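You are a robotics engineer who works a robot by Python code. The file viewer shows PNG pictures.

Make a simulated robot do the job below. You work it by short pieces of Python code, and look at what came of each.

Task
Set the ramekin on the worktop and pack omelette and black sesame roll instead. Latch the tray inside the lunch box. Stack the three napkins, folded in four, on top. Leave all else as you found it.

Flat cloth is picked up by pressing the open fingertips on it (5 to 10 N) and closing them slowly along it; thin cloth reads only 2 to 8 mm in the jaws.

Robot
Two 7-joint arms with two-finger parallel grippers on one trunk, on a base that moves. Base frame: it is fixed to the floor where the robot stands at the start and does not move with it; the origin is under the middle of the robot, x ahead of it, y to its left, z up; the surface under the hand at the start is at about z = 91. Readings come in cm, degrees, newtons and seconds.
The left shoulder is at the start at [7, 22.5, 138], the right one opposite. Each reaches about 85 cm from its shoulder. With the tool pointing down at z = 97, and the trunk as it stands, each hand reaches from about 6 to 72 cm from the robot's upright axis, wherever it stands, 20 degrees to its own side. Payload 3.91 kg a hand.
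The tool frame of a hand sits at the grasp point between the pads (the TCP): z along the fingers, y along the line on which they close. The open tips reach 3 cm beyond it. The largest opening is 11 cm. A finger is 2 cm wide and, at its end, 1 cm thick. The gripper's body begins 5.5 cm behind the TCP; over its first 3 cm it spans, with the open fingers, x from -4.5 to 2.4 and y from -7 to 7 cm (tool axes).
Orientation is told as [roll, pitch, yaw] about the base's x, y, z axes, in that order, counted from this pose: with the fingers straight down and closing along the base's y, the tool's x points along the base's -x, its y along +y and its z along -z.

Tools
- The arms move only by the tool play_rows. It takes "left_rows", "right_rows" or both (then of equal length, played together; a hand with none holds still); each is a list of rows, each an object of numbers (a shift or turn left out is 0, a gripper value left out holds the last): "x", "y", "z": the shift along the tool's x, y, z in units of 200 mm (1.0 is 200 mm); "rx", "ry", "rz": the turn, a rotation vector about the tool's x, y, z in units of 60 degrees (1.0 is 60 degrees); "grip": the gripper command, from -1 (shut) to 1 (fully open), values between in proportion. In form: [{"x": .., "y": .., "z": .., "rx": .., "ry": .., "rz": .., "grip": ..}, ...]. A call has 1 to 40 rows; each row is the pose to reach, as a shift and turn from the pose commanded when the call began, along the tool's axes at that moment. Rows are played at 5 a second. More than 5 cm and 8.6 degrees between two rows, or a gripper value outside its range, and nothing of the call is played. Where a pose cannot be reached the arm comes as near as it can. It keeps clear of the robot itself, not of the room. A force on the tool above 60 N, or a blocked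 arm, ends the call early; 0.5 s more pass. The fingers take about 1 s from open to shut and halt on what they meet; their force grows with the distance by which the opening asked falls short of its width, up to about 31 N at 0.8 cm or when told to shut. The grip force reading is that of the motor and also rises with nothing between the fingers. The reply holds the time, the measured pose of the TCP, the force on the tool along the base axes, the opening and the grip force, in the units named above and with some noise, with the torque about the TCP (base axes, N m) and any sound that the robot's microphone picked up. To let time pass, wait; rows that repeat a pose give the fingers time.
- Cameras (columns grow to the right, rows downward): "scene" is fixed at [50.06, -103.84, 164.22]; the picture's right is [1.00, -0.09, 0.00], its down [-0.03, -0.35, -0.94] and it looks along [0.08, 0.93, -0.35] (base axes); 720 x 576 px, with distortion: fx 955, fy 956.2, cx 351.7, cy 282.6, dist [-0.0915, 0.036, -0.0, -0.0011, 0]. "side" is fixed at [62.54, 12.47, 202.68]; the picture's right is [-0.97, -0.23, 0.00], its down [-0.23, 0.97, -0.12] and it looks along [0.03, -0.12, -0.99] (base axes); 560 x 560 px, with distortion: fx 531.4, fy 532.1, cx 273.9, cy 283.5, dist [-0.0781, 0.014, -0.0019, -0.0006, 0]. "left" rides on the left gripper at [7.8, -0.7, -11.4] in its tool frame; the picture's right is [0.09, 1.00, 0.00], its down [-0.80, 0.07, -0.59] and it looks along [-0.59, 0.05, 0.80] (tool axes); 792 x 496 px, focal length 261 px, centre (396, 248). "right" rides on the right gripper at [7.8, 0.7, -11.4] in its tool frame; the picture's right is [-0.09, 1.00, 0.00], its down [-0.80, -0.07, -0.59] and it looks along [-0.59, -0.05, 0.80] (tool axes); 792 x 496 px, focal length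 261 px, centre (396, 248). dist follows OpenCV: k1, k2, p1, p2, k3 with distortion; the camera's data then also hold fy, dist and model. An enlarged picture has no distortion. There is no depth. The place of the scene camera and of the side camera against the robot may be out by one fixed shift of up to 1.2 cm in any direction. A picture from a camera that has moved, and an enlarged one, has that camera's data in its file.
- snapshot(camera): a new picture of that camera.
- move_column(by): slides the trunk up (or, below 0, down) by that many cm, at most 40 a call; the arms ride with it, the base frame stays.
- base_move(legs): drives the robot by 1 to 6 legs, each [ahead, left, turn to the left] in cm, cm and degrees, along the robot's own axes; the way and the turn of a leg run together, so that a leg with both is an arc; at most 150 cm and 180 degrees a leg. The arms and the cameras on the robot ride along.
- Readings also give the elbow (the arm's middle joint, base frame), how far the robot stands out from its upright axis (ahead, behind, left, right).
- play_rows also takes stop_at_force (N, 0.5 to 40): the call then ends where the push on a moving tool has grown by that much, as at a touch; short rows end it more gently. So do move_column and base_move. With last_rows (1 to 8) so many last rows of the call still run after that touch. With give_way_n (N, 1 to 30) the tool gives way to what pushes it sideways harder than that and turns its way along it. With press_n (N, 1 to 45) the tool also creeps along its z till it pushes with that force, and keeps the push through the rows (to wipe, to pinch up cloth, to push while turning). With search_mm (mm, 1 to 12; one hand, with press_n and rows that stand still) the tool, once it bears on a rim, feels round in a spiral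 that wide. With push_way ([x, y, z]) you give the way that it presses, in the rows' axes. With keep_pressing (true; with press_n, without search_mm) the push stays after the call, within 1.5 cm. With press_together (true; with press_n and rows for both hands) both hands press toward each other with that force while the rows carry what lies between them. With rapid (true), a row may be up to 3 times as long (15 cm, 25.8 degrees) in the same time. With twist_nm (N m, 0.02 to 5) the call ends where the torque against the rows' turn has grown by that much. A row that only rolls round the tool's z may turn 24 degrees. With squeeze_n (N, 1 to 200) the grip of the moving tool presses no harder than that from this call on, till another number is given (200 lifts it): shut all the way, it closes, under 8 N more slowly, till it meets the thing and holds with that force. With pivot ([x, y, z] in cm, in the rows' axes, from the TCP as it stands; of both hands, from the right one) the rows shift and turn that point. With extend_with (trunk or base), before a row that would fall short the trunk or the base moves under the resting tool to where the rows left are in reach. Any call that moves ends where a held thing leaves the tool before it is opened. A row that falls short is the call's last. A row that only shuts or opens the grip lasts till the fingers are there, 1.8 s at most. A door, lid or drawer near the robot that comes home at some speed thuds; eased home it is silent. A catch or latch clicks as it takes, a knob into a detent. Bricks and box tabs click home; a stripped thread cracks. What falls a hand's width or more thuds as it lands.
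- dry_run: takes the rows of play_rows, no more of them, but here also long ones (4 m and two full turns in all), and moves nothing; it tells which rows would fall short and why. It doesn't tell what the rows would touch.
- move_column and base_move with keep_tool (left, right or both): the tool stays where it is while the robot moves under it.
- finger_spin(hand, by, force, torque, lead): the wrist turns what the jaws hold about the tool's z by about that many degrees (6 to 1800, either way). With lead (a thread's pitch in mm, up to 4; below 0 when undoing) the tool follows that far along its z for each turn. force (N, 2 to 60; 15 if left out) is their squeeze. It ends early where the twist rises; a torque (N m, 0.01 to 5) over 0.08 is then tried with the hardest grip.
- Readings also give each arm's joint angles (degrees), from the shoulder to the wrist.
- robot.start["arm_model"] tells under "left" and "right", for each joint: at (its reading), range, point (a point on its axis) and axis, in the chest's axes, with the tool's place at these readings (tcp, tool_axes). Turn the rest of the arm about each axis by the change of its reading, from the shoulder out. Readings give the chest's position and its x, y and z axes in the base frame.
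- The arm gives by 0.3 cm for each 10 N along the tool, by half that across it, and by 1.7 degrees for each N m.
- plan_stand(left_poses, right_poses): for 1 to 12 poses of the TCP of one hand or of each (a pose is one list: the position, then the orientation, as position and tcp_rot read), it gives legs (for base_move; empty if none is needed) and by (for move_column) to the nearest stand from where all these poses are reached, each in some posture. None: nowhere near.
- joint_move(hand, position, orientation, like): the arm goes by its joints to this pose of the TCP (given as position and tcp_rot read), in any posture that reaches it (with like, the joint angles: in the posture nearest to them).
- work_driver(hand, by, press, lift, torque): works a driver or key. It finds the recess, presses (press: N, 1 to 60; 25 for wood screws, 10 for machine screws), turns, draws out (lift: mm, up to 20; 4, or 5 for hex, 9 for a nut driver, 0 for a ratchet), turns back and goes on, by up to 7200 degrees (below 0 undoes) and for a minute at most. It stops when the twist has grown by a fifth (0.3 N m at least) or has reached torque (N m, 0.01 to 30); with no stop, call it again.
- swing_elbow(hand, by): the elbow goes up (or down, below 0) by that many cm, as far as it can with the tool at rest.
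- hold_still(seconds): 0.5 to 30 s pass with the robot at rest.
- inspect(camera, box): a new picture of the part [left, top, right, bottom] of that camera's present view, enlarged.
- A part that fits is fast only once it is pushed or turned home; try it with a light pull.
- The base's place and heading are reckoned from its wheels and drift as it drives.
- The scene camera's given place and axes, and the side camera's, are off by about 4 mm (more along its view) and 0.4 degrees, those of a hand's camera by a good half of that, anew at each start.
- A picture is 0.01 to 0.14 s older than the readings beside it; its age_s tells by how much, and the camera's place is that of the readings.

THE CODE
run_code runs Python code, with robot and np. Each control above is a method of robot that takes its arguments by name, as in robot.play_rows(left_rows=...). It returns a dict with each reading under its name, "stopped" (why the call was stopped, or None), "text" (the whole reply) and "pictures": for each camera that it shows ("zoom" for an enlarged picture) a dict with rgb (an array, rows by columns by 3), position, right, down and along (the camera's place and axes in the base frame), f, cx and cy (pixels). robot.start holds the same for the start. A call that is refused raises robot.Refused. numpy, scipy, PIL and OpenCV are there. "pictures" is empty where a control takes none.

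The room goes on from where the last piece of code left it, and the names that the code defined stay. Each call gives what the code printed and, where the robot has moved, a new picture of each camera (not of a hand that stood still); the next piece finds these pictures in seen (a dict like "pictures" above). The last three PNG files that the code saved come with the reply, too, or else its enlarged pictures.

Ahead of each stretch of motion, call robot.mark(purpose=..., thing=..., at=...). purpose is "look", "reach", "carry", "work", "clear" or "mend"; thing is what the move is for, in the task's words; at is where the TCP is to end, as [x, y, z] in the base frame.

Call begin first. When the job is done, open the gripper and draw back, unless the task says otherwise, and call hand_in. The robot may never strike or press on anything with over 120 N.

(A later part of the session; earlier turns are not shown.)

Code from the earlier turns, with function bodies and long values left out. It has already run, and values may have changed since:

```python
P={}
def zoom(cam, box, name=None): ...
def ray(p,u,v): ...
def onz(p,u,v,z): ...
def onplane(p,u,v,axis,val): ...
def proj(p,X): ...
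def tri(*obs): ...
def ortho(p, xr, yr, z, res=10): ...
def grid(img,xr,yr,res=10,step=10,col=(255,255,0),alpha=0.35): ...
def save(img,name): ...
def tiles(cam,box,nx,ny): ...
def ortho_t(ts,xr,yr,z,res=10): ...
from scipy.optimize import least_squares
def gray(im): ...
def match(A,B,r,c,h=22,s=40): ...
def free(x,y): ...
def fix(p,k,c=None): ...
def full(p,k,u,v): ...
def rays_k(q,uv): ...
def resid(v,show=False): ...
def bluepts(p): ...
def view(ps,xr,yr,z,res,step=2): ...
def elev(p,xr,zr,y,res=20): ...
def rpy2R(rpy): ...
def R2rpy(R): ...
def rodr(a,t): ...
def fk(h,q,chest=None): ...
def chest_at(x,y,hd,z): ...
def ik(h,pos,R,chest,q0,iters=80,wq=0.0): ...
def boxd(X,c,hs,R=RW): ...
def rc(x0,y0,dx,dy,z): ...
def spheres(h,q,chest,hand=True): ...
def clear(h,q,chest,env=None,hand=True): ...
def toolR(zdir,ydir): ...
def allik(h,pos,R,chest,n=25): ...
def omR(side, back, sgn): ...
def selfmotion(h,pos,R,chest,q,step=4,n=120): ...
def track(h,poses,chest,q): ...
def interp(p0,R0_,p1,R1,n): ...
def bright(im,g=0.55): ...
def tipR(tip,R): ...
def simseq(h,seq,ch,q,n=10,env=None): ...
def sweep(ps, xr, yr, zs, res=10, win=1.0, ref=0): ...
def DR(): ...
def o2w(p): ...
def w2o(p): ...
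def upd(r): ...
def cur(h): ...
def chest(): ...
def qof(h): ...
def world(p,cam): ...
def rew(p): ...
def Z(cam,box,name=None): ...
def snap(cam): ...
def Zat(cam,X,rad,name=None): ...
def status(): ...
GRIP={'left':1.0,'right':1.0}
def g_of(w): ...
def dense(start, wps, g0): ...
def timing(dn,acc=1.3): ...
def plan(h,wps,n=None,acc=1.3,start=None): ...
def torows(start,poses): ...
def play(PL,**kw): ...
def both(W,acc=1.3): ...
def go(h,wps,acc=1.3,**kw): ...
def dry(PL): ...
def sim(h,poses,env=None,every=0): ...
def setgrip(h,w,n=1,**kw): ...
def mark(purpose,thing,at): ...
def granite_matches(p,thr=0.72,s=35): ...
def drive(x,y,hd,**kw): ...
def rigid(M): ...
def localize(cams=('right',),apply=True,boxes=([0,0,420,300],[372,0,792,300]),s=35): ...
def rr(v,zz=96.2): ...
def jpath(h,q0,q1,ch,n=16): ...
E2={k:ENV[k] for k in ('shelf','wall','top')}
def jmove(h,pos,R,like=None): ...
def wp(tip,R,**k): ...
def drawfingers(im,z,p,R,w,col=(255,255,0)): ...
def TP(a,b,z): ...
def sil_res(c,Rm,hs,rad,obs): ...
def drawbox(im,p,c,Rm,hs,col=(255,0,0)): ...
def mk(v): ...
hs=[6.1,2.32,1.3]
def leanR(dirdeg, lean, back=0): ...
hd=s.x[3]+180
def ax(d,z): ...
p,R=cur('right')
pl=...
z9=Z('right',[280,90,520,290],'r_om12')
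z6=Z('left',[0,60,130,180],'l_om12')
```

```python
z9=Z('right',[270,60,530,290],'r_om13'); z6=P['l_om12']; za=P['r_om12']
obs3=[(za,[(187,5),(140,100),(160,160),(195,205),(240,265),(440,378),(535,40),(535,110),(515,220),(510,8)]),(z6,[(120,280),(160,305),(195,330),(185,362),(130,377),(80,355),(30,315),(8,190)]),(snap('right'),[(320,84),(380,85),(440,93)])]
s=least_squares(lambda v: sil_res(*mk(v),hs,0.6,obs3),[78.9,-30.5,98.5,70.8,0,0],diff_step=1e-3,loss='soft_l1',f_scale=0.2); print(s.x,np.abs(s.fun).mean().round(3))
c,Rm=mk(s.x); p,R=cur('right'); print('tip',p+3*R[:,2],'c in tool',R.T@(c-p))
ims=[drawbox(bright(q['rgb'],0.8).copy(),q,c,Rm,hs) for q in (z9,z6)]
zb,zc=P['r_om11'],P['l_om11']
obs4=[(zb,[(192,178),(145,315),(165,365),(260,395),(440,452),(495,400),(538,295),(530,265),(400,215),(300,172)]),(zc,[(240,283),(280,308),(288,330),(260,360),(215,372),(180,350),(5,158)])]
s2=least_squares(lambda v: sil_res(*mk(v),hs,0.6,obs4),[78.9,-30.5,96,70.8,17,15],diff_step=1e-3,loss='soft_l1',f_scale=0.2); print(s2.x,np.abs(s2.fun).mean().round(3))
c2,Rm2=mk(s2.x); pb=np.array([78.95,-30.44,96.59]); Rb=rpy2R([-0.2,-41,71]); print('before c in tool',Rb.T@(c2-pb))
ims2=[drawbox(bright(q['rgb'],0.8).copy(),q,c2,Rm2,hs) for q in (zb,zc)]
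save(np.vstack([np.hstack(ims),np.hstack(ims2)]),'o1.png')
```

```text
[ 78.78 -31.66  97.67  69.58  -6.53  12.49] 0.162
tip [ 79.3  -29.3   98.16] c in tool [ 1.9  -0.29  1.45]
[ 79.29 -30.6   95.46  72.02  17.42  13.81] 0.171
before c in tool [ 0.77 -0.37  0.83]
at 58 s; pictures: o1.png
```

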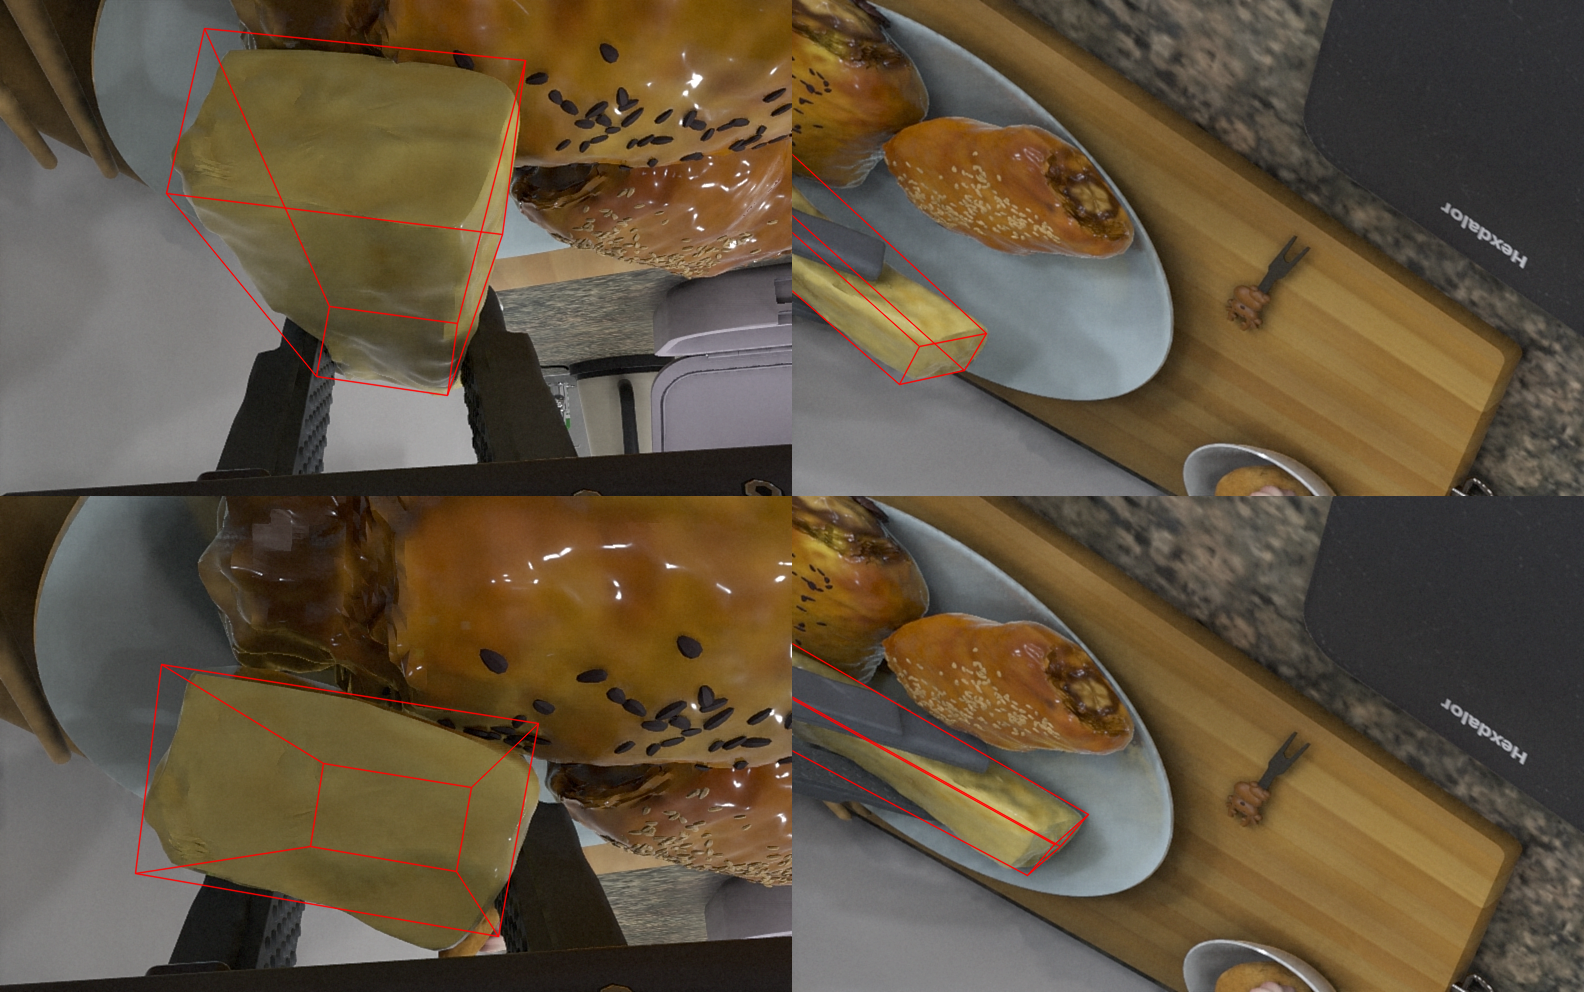

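```python
pl=plan('right',[wp([78.7,-29.6,99.2],leanR(hd,51,10),v=0.8,r=0.6,a=4),wp([76.0,-30,101.2],leanR(hd-3,44,20),v=1.0,a=4)],acc=0.4)
dry({'right':pl}); sim('right',pl,E2,1)
play({'right':pl}); status()
z9=Z('right',[250,30,550,290],'r_om14'); z6=Zat('left',[75,-31,100],7); save(np.hstack([bright(z9['rgb']),bright(z6['rgb'],0.8)]),'o1.png')
```

```text
dry: every row is in reach
0 [ 78.3 -31.5 100.3] [ 47.  27.  90.  43. -17. -94. -97.] 0.0 (1.8, 'shelf', 'j6')
1 [ 78.  -31.6 100.7] [ 48.  25.  92.  48. -19. -95. -98.] 0.0 (1.5, 'shelf', 'j6')
2 [ 77.6 -31.7 101.1] [  48.   22.   93.   53.  -22.  -95. -100.] 0.0 (1.2, 'shelf', 'j6')
3 [ 76.9 -31.7 101.6] [  48.   18.   94.   60.  -24.  -95. -100.] 0.0 (0.8, 'shelf', 'j6')
4 [ 76.2 -31.7 102.1] [  48.   15.   93.   66.  -25.  -95. -100.] 0.0 (0.8, 'shelf', 'j6')
5 [ 75.4 -31.7 102.6] [  48.   12.   93.   71.  -26.  -95. -100.] 0.0 (1.3, 'shelf', 'j6')
6 [ 74.8 -31.7 103. ] [  48.    9.   93.   75.  -27.  -94. -100.] 0.0 (1.9, 'shelf', 'j6')
7 [ 74.5 -31.6 103.2] [  48.    8.   93.   78.  -28.  -94. -100.] 0.0 (2.3, 'shelf', 'j6')
sim right 8 rows; end q [  48.    8.   93.   78.  -28.  -94. -100.] maxerr 0.01 clear (0.8, 'shelf', 'j6', 3)
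right joints allow a turn about the tool's z of: [360.0, -120.0]
left pos [ 23.17  25.85 145.17] rpy [ 0.1  0.1 37.3] w 11.0 ff 0.0 F [-0.8, 1.1, 0.1] q [168, 17, -136, 95, -84, 69, 139] elb [ -7.  21. 166.]
right pos [ 74.53 -31.69 103.27] rpy [-26.7 -41.1  86.1] w 3.08 ff 8.0 F [1.6, 0.6, -2.0] q [48, 8, 94, 77, -28, -94, -100] elb [ 40. -17. 118.]
base [-0.4, -12.02, 37.1] chest z 137.95 t 59.8 stopped None
at 60 s; pictures: scene, right, side, o1.png
```

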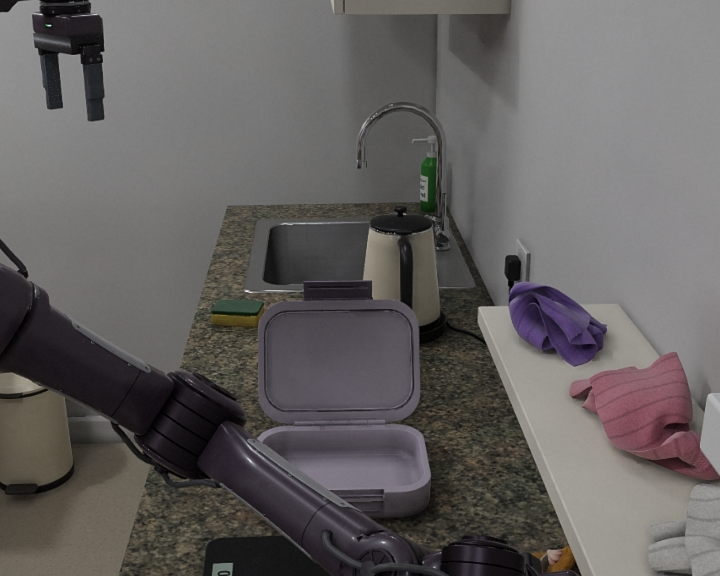

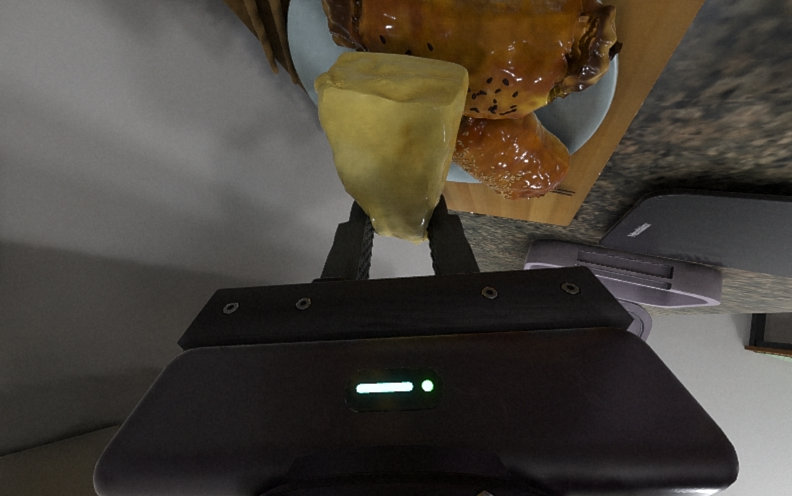

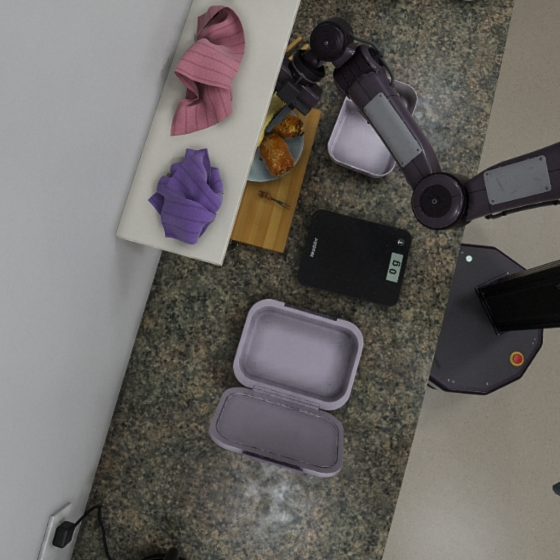

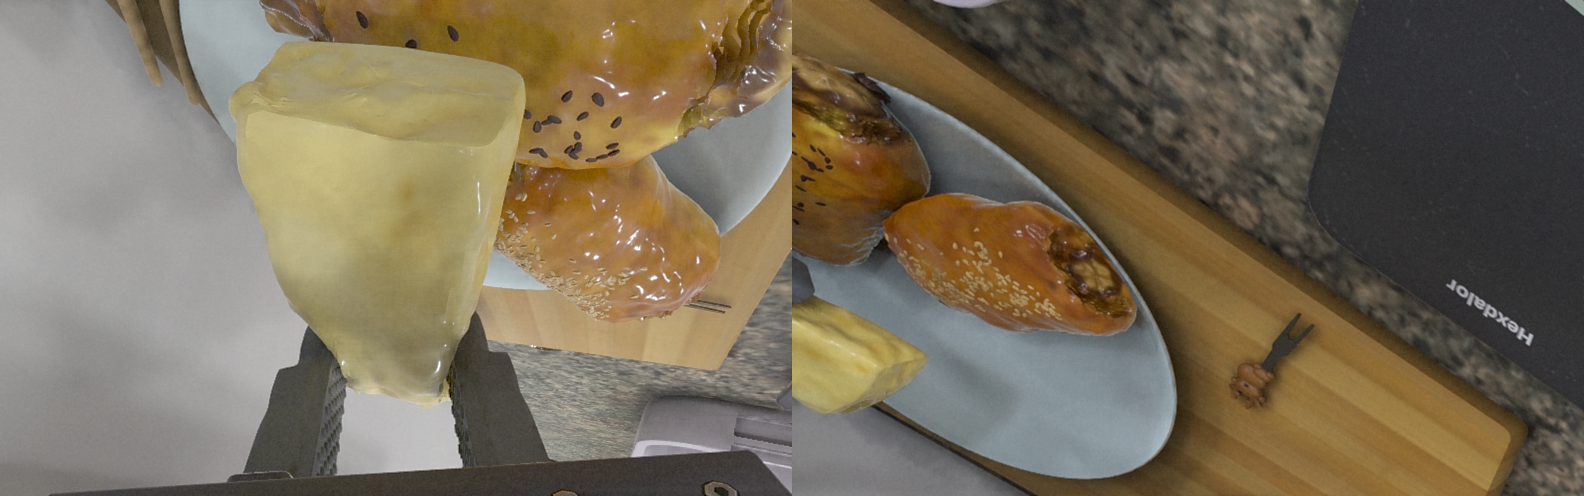

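```python
za=P['r_om14']; p,R=cur('right')
def at_width(z,a,b,w):
    o,d1=ray(z,*a); _,d2=ray(z,*b); t=w/np.linalg.norm(d1-d2); return o+d1*t,o+d2*t
A,B_=at_width(za,(238,112),(492,148),4.25); C,D_=at_width(za,(282,43),(520,72),4.3)
print('top end',A,B_,'bottom end',C,D_); e_r=(A+B_+C+D_)/4
print('right end centre',e_r,R.T@(e_r-p))
zl=z6
for zz in (99.5,100.5,101.5): print(zz,onz(zl,88,388,zz))
print(tri((zl,105,355),(za,445,402)))
zs=Z('side',[225,60,425,190],'s_tr2')
save(zs['rgb'],'o1.png')
print(onz(zs,*proj(zs,[59.52,-42.63,94.55])[0],94.55))
```

```text
top end [ 74.97 -38.85 100.6 ] [ 71.44 -36.65  99.7 ] bottom end [ 75.17 -38.37  98.74] [ 71.48 -36.34  97.88]
right end centre [ 73.27 -37.55  99.23] [ 7.12  0.39 -1.15]
99.5 [ 78.76 -27.53  99.5 ]
100.5 [ 77.68 -26.69 100.5 ]
101.5 [ 76.61 -25.85 101.5 ]
(array([ 75.05, -25.78, 101.48]), array([0.6, 0.6]))
[ 59.52 -42.63  94.55]
at 60 s; pictures: o1.png
```

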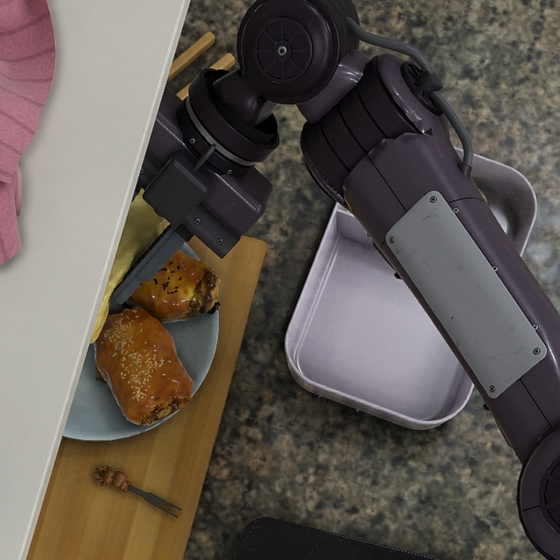

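```python
GRIP['right']=g_of(2.72)
Rpl=leanR(172.4,33,0)
pl=plan('right',[wp([68,-32,102],leanR(228,33,10),v=2.2,r=4,a=6),wp(TP(2.5,3.9,101),Rpl,v=2.5,r=2.5,a=6),wp(TP(2.3,3.9,97.8),Rpl,v=1.5)],acc=0.6)
dry({'right':pl}); sim('right',pl,E2,3)
```

```text
dry: right hand would fall short: row 15, 16, 17, 18 (row 15: the arm would meet the robot's body; short by 1.5 cm and 6.0 degrees; another posture of the arm reaches the last pose; with extend_with the robot looks for a place from which the rows are in reach)
0 [ 74.  -31.8 103.4] [ 48.   7.  93.  79. -27. -94. -99.] 0.0 (2.8, 'shelf', 'j6')
3 [ 69.9 -32.4 104. ] [ 42.  -1.  87.  94. -23. -95. -88.] 0.0 (5.4, 'shelf', 'body')
6 [ 65.1 -33.6 104.3] [ 34.  -8.  82. 107. -16. -94. -74.] 0.0 (7.7, 'shelf', 'body')
9 [ 61.  -35.1 104.1] [ 28. -15.  81. 117. -10. -89. -63.] 0.0 (12.2, 'shelf', 'box')
12 [ 57.  -36.6 103.8] [ 21. -21.  78. 124.  -3. -84. -51.] 0.0 (15.9, 'top', 'upper')
15 [ 53.6 -37.9 101.9] [ 20. -23.  71. 126.  46. -77. -81.] 0.0 (14.7, 'top', 'cam')
sim right 18 rows; end q [  36.  -23.   84.  123.   52.  -71. -101.] maxerr 0.02 clear (2.8, 'shelf', 'j6', 0)
at 60 s; pictures: scene, side
```

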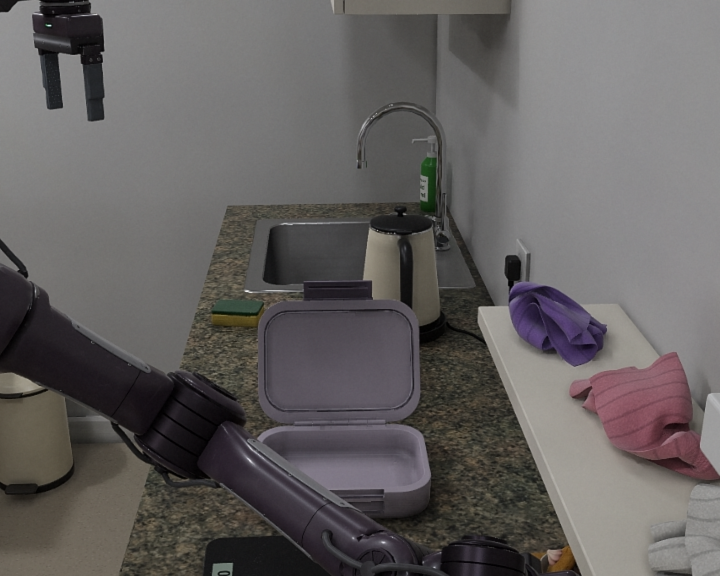

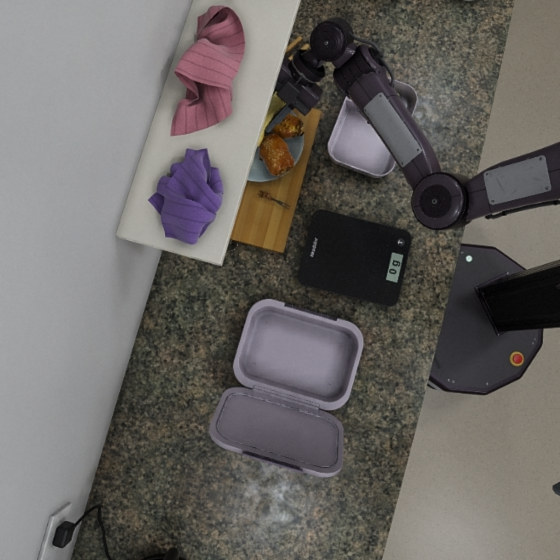

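```python
def variant(mid):
    return plan('right',mid+[wp(TP(2.5,3.9,101),Rpl,v=2.5,r=2.5,a=6),wp(TP(2.3,3.9,97.8),Rpl,v=1.5)],acc=0.6)
V={'a':[wp([72,-31,102],leanR(200,36,0),v=2.2,r=2,a=6),wp([65,-33,102],leanR(172,33,-8),v=2.2,r=4,a=6)],
   'b':[wp([71,-32,102],leanR(205,36,0),v=2.2,r=3,a=6)],
   'c':[wp([70,-33,102],leanR(225,36,-5),v=2.2,r=3,a=6),wp([62,-36,102],leanR(185,33,-10),v=2.2,r=4,a=6)]}
for k,m in V.items():
    pl=variant(m); print(k); end=plan('right',[wp(TP(2.3,3.9,93),Rpl,v=1.5)],start=pl[-1][:2]); dry({'right':pl+end}); sim('right',pl+end,E2,5)
```

```text
a
dry: right hand would fall short: row 21 (row 21: the arm would meet the robot's body; short by 0.8 cm and 0.0 degrees; another posture of the arm reaches the last pose; with extend_with the robot looks for a place from which the rows are in reach)
0 [ 74.4 -31.7 103.3] [ 48.   8.  93.  78. -27. -94. -99.] 0.0 (2.5, 'shelf', 'j6')
5 [ 72.3 -31.6 103.9] [ 42.  -2.  84.  92. -15. -87. -79.] 0.0 (5.4, 'shelf', 'j6')
10 [ 69.4 -31.8 104.4] [ 27.  -6.  66. 103.   5. -84. -53.] 0.0 (6.0, 'shelf', 'box')
15 [ 60.7 -34.5 104.2] [ 12. -14.  60. 120.  19. -82. -37.] 0.0 (12.6, 'shelf', 'box')
20 [ 53.5 -37.9 100.9] [ 31. -23.  79. 124.  52. -73. -96.] 0.0 (13.6, 'top', 'cam')
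25 [ 53.5 -37.9  95.5] [  52.  -22.  106.  118.   30.  -64. -100.] 0.0 (8.3, 'top', 'cam')
sim right 26 rows; end q [  52.  -22.  106.  118.   30.  -64. -100.] maxerr 0.02 clear (2.5, 'shelf', 'j6', 0)
b
dry: right hand would fall short: row 16, 17, 18, 19, 20, 21, 22, 23 (row 16: the arm would meet the robot's body; short by 2.1 cm and 4.0 degrees; another posture of the arm reaches the last pose; with extend_with the robot looks for a place from which the rows are in reach)
0 [ 74.3 -31.7 103.3] [ 48.   8.  93.  78. -27. -94. -99.] 0.0 (2.6, 'shelf', 'j6')
5 [ 71.6 -32.3 103.9] [ 42.  -1.  85.  93. -15. -90. -79.] 0.0 (5.8, 'shelf', 'box')
10 [ 65.7 -33.9 104.2] [ 27.  -9.  73. 109.  -0. -87. -56.] 0.0 (8.4, 'shelf', 'box')
15 [ 54.4 -37.7 103.3] [ 13. -23.  70. 128.  20. -80. -53.] 0.0 (16.0, 'top', 'cam')
20 [ 53.5 -37.9  97.8] [  47.  -23.   97.  121.   41.  -67. -103.] 0.0 (10.6, 'top', 'cam')
sim right 23 rows; end q [  52.  -22.  106.  118.   30.  -64. -100.] maxerr 0.02 clear (2.6, 'shelf', 'j6', 0)
c
dry: right hand would fall short: row 16, 17, 18, 19, 20, 21, 22, 23 (row 16: the arm would meet the robot's body; short by 1.2 cm and 3.0 degrees; another posture of the arm reaches the last pose; with extend_with the robot looks for a place from which the rows are in reach)
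0 [ 74.2 -31.8 103.3] [ 48.   8.  93.  78. -27. -95. -99.] 0.0 (2.4, 'shelf', 'j6')
5 [ 69.9 -33.9 104.2] [  42.    5.   85.   88.  -15. -102.  -79.] 0.0 (4.4, 'shelf', 'j6')
10 [ 63.8 -35.7 104.5] [ 35.  -6.  84. 107.  -6. -99. -61.] 0.0 (9.3, 'shelf', 'box')
15 [ 54.5 -37.7 103.4] [ 15. -23.  73. 127.  12. -82. -47.] 0.0 (16.2, 'top', 'cam')
20 [ 53.5 -37.9  97.8] [  47.  -23.   97.  121.   41.  -67. -103.] 0.0 (10.6, 'top', 'cam')
sim right 23 rows; end q [  52.  -22.  106.  118.   30.  -64. -100.] maxerr 0.02 clear (2.4, 'shelf', 'j6', 0)
at 60 s; pictures: scene, side
```

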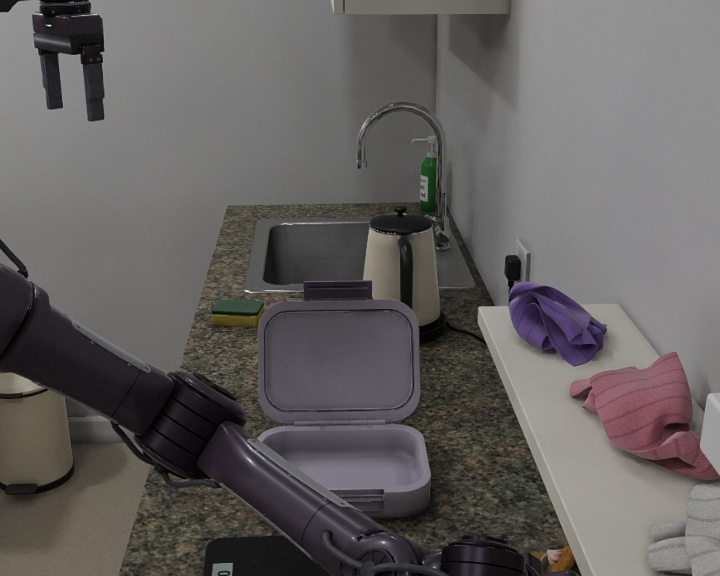

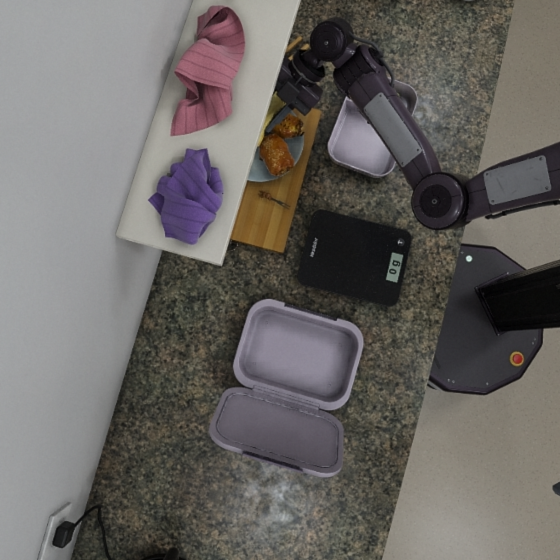

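```python
V={'d':[wp([72,-30,102],leanR(195,37,0),v=2.2,r=2,a=7),wp([68,-30,102],leanR(150,35,0),v=2.2,r=3,a=7),wp([58,-34,101.5],leanR(155,33,0),v=2.2,r=4,a=7)],
   'e':[wp([72,-30,102],leanR(195,37,-3),v=2.2,r=2,a=7),wp([67,-31,102],leanR(168,35,-18),v=2.2,r=3,a=7),wp([58,-35,101.5],leanR(168,33,-15),v=2.2,r=4,a=7)],
   'f':[wp([72,-30,102],leanR(195,37,0),v=2.2,r=2,a=7),wp([64,-31,102],leanR(160,30,-5),v=2.2,r=4,a=7)]}
for k,m in V.items():
    pl=variant(m); print(k); end=plan('right',[wp(TP(2.3,3.9,93),Rpl,v=1.5)],start=pl[-1][:2]); dry({'right':pl+end}); sim('right',pl+end,E2,6)
```

```text
d
dry: right hand would fall short: row 22 (row 22: the arm would meet the robot's body; short by 0.5 cm and 1.0 degrees; another posture of the arm reaches the last pose; with extend_with the robot looks for a place from which the rows are in reach)
0 [ 74.4 -31.6 103.3] [ 48.   7.  93.  78. -27. -94. -99.] 0.0 (2.6, 'shelf', 'j6')
6 [ 71.7 -30.9 104. ] [ 37.  -6.  78.  97.  -8. -83. -70.] 0.0 (5.8, 'shelf', 'box')
12 [ 68.4 -29.8 104.4] [ 10.  -1.  40. 107.  33. -75. -32.] 0.0 (6.9, 'shelf', 'box')
18 [ 60.2 -31.8 104.2] [-13.  21.  16. 116.  72. -85. -16.] 0.0 (12.6, 'shelf', 'box')
24 [ 53.5 -37.9 100.8] [ 31. -23.  79. 124.  52. -73. -96.] 0.0 (13.6, 'top', 'cam')
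sim right 30 rows; end q [  52.  -22.  106.  118.   30.  -64. -100.] maxerr 0.02 clear (2.6, 'shelf', 'j6', 0)
e
dry: every row is in reach
0 [ 74.4 -31.7 103.3] [ 48.   8.  93.  78. -27. -94. -99.] 0.0 (2.6, 'shelf', 'j6')
6 [ 71.7 -31.  104. ] [ 39.  -5.  80.  96.  -8. -85. -70.] 0.0 (5.8, 'shelf', 'box')
12 [ 66.6 -31.2 104.4] [ 28. -13.  67. 110.  16. -80. -42.] 0.0 (8.2, 'shelf', 'box')
18 [ 55.2 -36.4 103.8] [ 20. -23.  74. 127.  22. -84. -51.] 0.0 (15.8, 'top', 'body')
24 [ 53.5 -37.9  97.8] [  47.  -23.   97.  121.   41.  -67. -103.] 0.0 (10.6, 'top', 'cam')
sim right 27 rows; end q [  52.  -22.  106.  118.   30.  -64. -100.] maxerr 0.02 clear (2.6, 'shelf', 'j6', 0)
f
dry: right hand would fall short: row 18, 19, 20, 21, 22, 23, 24, 25, 26 (row 18: the arm would meet the robot's body; short by 2.3 cm and 3.0 degrees; another posture of the arm reaches the last pose; with extend_with the robot looks for a place from which the rows are in reach)
0 [ 74.4 -31.6 103.3] [ 48.   7.  93.  78. -27. -94. -99.] 0.0 (2.6, 'shelf', 'j6')
6 [ 71.6 -30.9 104. ] [ 37.  -6.  78.  97.  -8. -83. -70.] 0.0 (5.8, 'shelf', 'box')
12 [ 65.5 -30.6 104.5] [  9.  -5.  45. 112.  29. -80. -32.] 0.0 (8.5, 'shelf', 'box')
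18 [ 54.3 -37.4 103.3] [ 10. -23.  66. 128.  23. -80. -50.] 0.0 (16.1, 'top', 'cam')
24 [ 53.5 -37.9  96.4] [  50.  -22.  103.  119.   34.  -65. -101.] 0.0 (9.1, 'top', 'cam')
sim right 26 rows; end q [  52.  -22.  106.  118.   31.  -64. -100.] maxerr 0.02 clear (2.6, 'shelf', 'j6', 0)
at 60 s; pictures: scene, side
```

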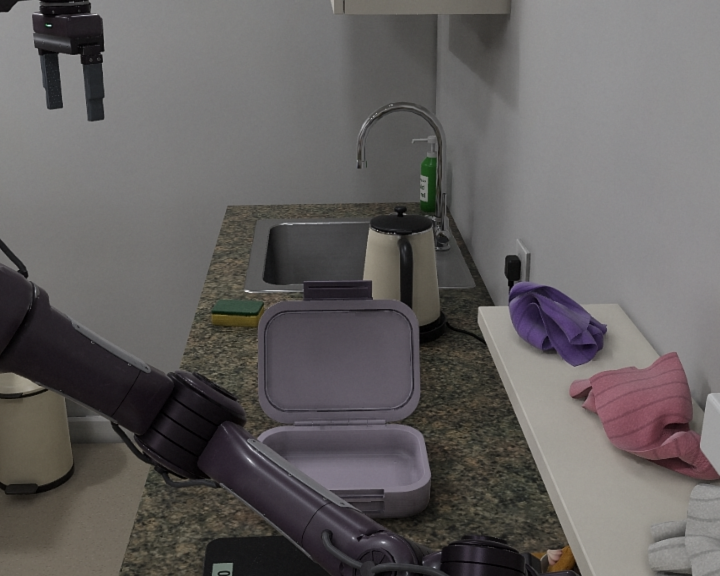

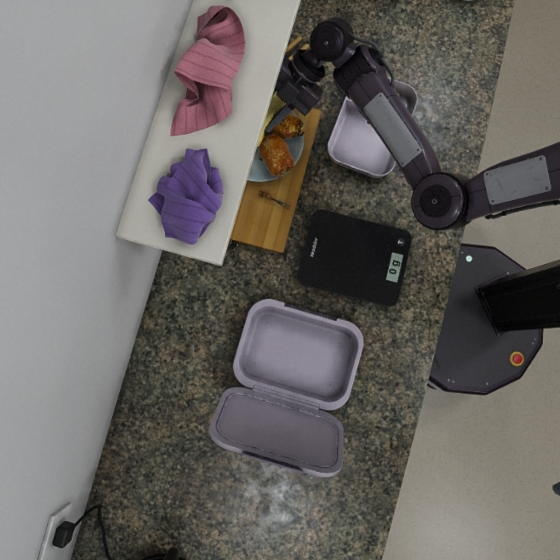

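```python
drive(-0.5,2,13); status()
localize(('left',))
zs=Z('side',[300,55,440,195],'s_tr3'); z9=Z('right',[250,0,550,290],'r_om15'); save(bright(z9['rgb']),'o1.png'); save(zs['rgb'],'o2.png')
pl=plan('right',[wp(TP(2.8,3.9,100.5),Rpl,v=2.5,r=2.5,a=6),wp(TP(2.3,3.9,97.8),Rpl,v=1.5)],acc=0.6)
end=plan('right',[wp(TP(2.3,3.9,93),Rpl,v=1.5)],start=pl[-1][:2]); dry({'right':pl+end}); sim('right',pl+end,E2,4)
```

```text
drive [ 5.8  12.65  0.  ] None time: 62.6 | chest axes: [[0.9787, 0.2054, -0.0033], [-0.2054, 0.9787, 0.0018], [0.0036, -0.0011, 1.0]]
left pos [ 36.88  26.08 145.19] rpy [ 0.1  0.1 12.2] w 11.0 ff 0.1 F [2.9, 0.1, 1.8] q [168, 17, -136, 95, -84, 69, 139] elb [  7.  35. 166.]
right pos [ 59.04 -47.77 103.23] rpy [-27.  -41.   61.2] w 2.93 ff 8.2 F [1.0, 0.1, -1.7] q [48, 8, 94, 77, -28, -94, -100] elb [ 34. -20. 118.]
base [-0.42, 1.77, 11.9] chest z 137.95 t 62.6 stopped None
left 396 343 rot 0.02 shift [-0.09 -0.08] at [59. 34.] rms 0.018 scale 1.0006
D [-0.11  0.11  0.45]
dry: every row is in reach
0 [ 58.8 -47.6 103.2] [ 48.   7.  93.  79. -28. -94. -99.] 0.0 (13.0, 'top', 'cam')
4 [ 57.3 -44.5 103.2] [ 43.  -4.  87.  93. -20. -89. -85.] 0.0 (13.5, 'top', 'cam')
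8 [ 55.3 -40.6 103.1] [ 29. -14.  69. 105.  -4. -83. -62.] 0.0 (14.7, 'top', 'cam')
12 [ 53.6 -37.9 100.8] [ 16. -15.  54. 109.   8. -79. -47.] 0.0 (13.6, 'top', 'cam')
16 [ 53.5 -37.9  96.4] [ 17. -17.  60. 103.   5. -72. -49.] 0.0 (9.1, 'top', 'cam')
sim right 18 rows; end q [ 18. -18.  61. 102.   4. -71. -49.] maxerr 0.02 clear (8.3, 'top', 'cam', 17)
at 63 s; pictures: scene, right, left, side, o1.png, o2.png
```

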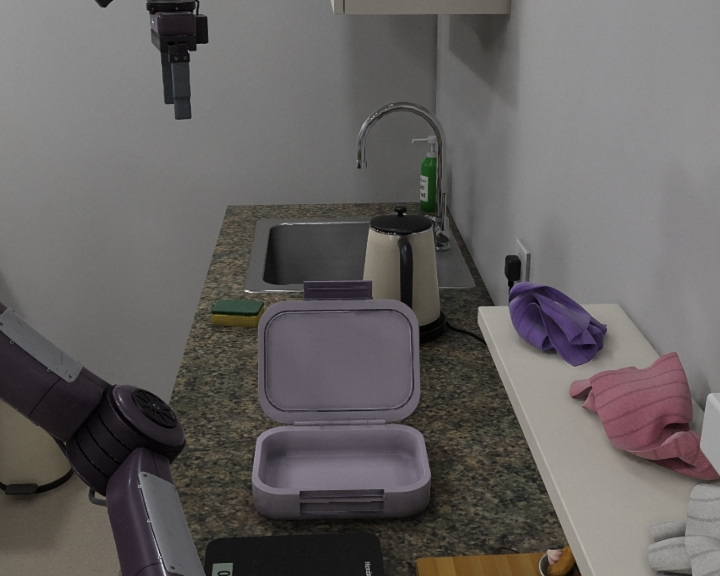

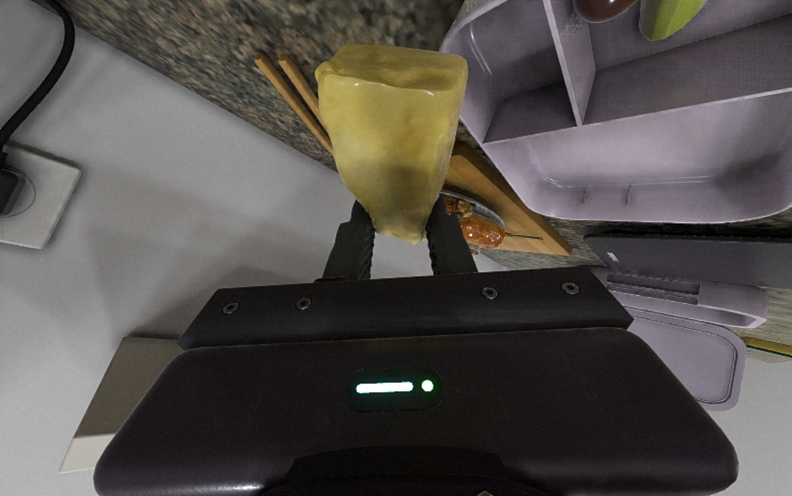

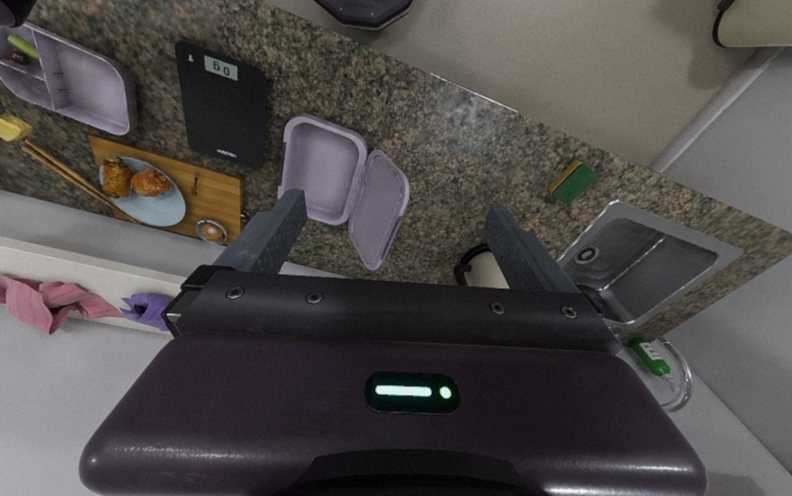

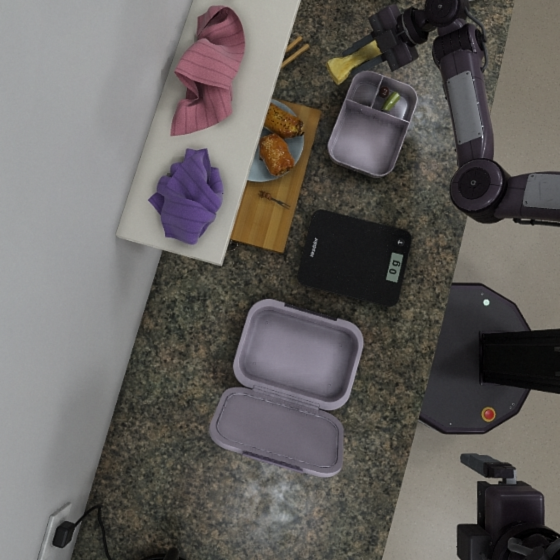

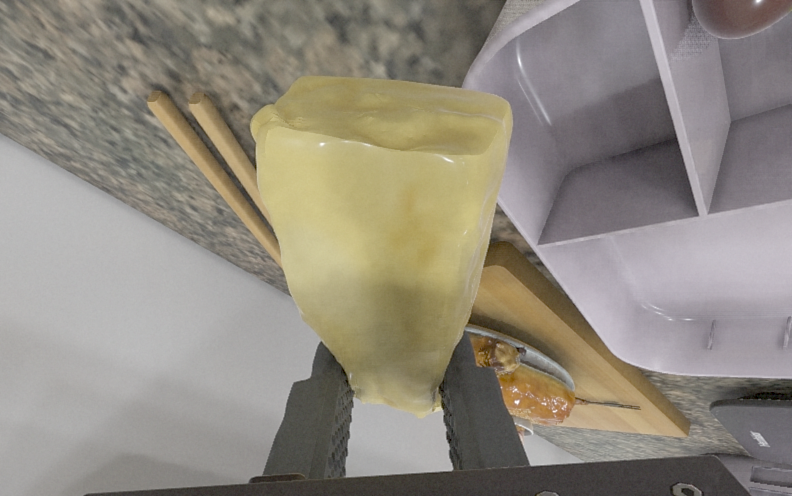

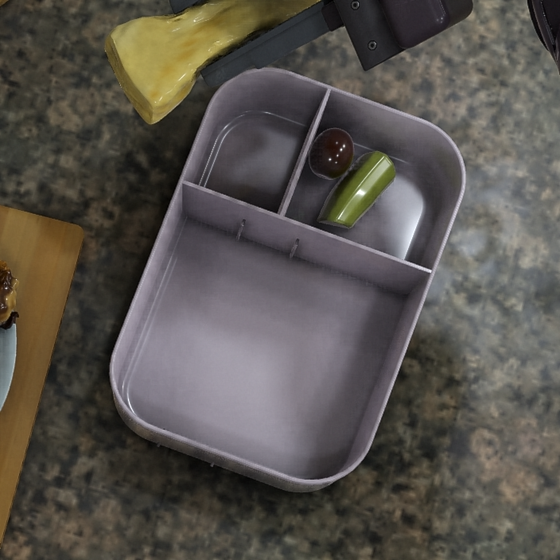

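```python
zs=P['s_tr3']; A=onz(zs,183,182,94.58); B_=onz(zs,431,271,94.58); print(A,B_,onz(zs,281,215,94.58))
tO=(A+B_)/2; tO[2]=0; ta=(A-B_)/np.linalg.norm(A-B_); tb=np.array([-ta[1],ta[0],0]); tyaw=np.degrees(np.arctan2(ta[1],ta[0])); print(tO,tyaw)
Rpl=leanR(180+tyaw,31,0)
GRIP['right']=g_of(2.72)
pl=plan('right',[wp(TP(2.6,3.9,100),Rpl,v=2.8,r=2.0,a=7),wp(TP(2.2,3.9,97.6),Rpl,v=1.5)],acc=0.7)
play({'right':pl},squeeze_n=8.5); status()
zs=Z('side',[320,85,420,185],'s_tr4'); zl=Zat('left',TP(0,5,95),9,'l_tr4'); z9=Z('right',[200,0,640,290],'r_om16')
save(np.hstack([view([zs],(42,63),(-46,-26),96.5,26,1),view([zl],(42,63),(-46,-26),96.5,26,1)]),'o1.png'); save(bright(z9['rgb']),'o2.png')
```

```text
[ 59.5  -42.7   94.58] [ 45.08 -40.78  94.58] [ 53.81 -42.06  94.58]
[ 52.29 -41.74   0.  ] -7.558056843735515
right joints allow a turn about the tool's z of: [0.0, -280.0]
left pos [ 36.81  26.12 145.16] rpy [ 0.1  0.1 12.3] w 11.0 ff 0.1 F [0.5, 0.8, 2.3] q [168, 17, -136, 95, -84, 69, 139] elb [  7.  34. 166.]
right pos [ 53.44 -37.98 100.11] rpy [ -0.1 -31.1  -7.2] w 2.88 ff 7.8 F [0.9, -1.0, -2.1] q [12, -12, 55, 107, -10, -79, -28] elb [ 18. -13. 109.]
base [-0.42, 1.78, 11.9] chest z 137.98 t 66.4 stopped None
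at 67 s; pictures: scene, right, side, o1.png, o2.png
```

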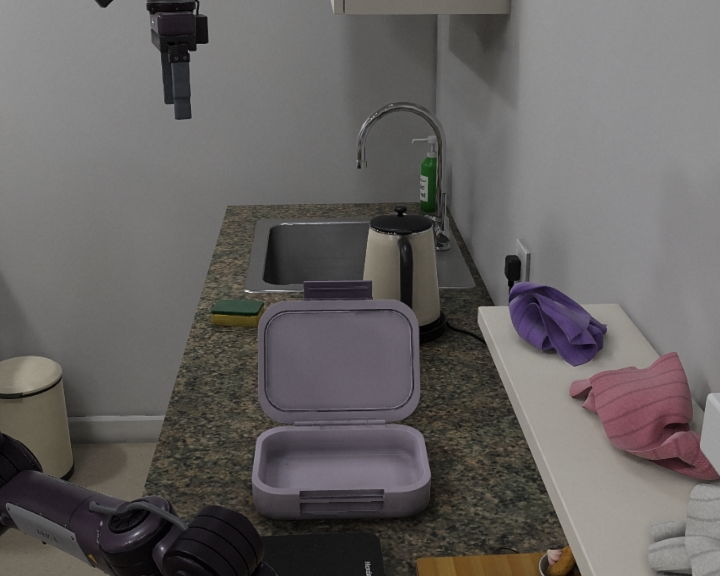

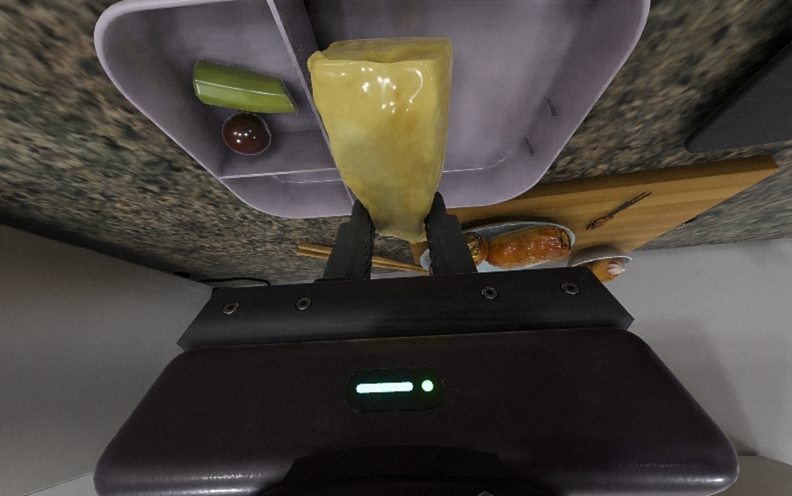

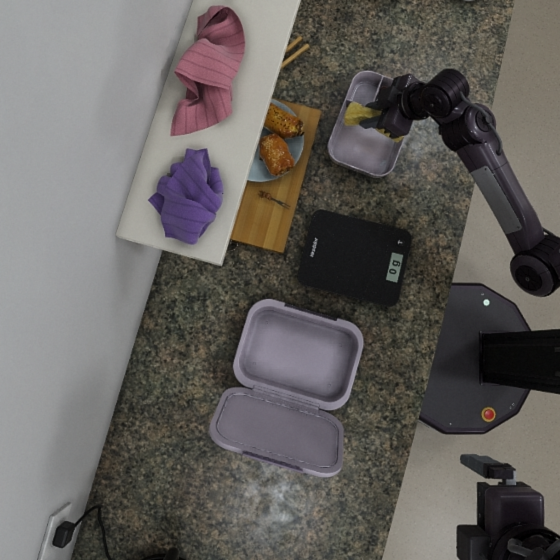

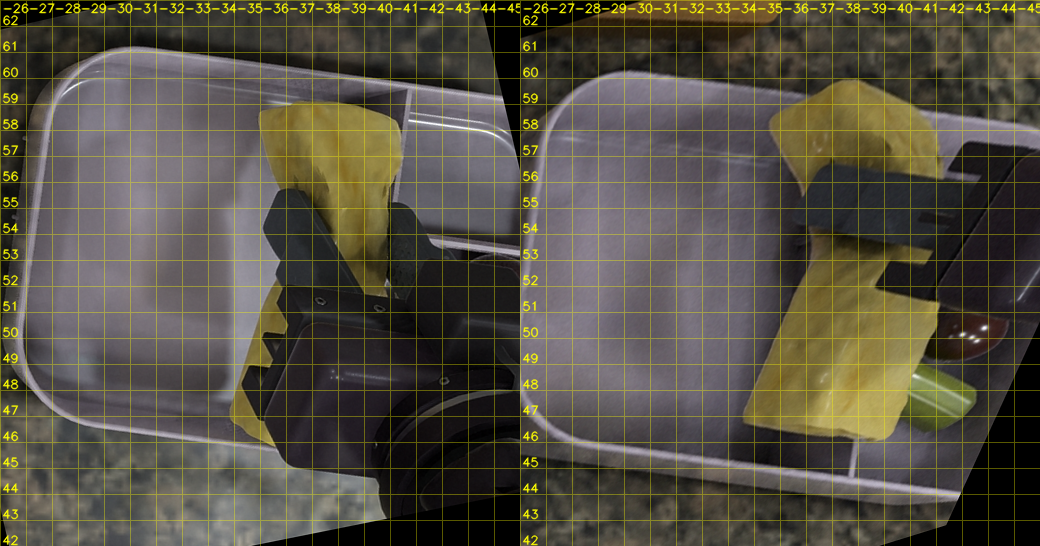

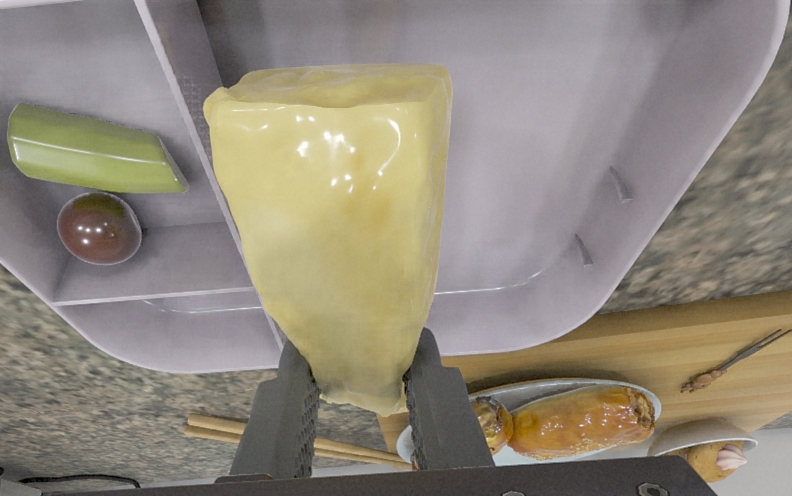

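```python
go('right',[wp(TP(2.2,3.85,93.25),Rpl,v=1.0)],acc=0.5)
mark('clear','omelette',TP(-1,3.9,103))
setgrip('right',4.5,squeeze_n=30); status()
p,R=cur('right')
go('right',[dict(p=p+[0,0,2.0]-ta*0.6,v=1.0,r=1),dict(p=p+[0,0,7.5]+ta*1.5,v=3,w=5.6)]); status()
zs=Z('side',[320,85,420,185],'s_tr5'); zl=Zat('left',TP(0,5,93),9,'l_tr5'); z9=Z('right',[200,0,640,290],'r_om17')
save(np.hstack([view([zs],(42,63),(-46,-26),93.8,26,1),view([zl],(42,63),(-46,-26),93.8,26,1),view([z9],(42,63),(-46,-26),93.8,26,1)]),'o1.png'); save(bright(z9['rgb']),'o2.png')
```

```text
right joints allow a turn about the tool's z of: [0.0, -280.0]
right joints allow a turn about the tool's z of: [0.0, -280.0]
left pos [ 36.8   26.14 145.16] rpy [-0.   0.1 12.3] w 11.0 ff 0.0 F [1.8, 0.4, 1.9] q [168, 17, -136, 95, -84, 69, 139] elb [  7.  34. 166.]
right pos [ 53.49 -37.97  95.89] rpy [ -0.2 -31.   -7.7] w 4.49 ff 0.0 F [-0.1, -1.1, -0.8] q [10, -11, 55, 101, -13, -72, -24] elb [ 16. -13. 109.]
base [-0.42, 1.78, 11.9] chest z 137.98 t 68.8 stopped None
right joints allow a turn about the tool's z of: [360.0, -280.0]
left pos [ 36.8   26.13 145.16] rpy [ 0.1  0.1 12.3] w 11.0 ff 0.0 F [1.8, 0.3, 1.5] q [168, 17, -136, 95, -84, 69, 139] elb [  7.  34. 166.]
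right pos [ 54.97 -38.21 103.4 ] rpy [  0.2 -31.   -7.9] w 5.5 ff 0.0 F [1.7, -1.9, -2.2] q [14, -8, 53, 107, -12, -84, -22] elb [ 19. -14. 109.]
base [-0.42, 1.78, 11.9] chest z 137.97 t 70.4 stopped None
at 70 s; pictures: scene, right, side, o1.png, o2.png
```

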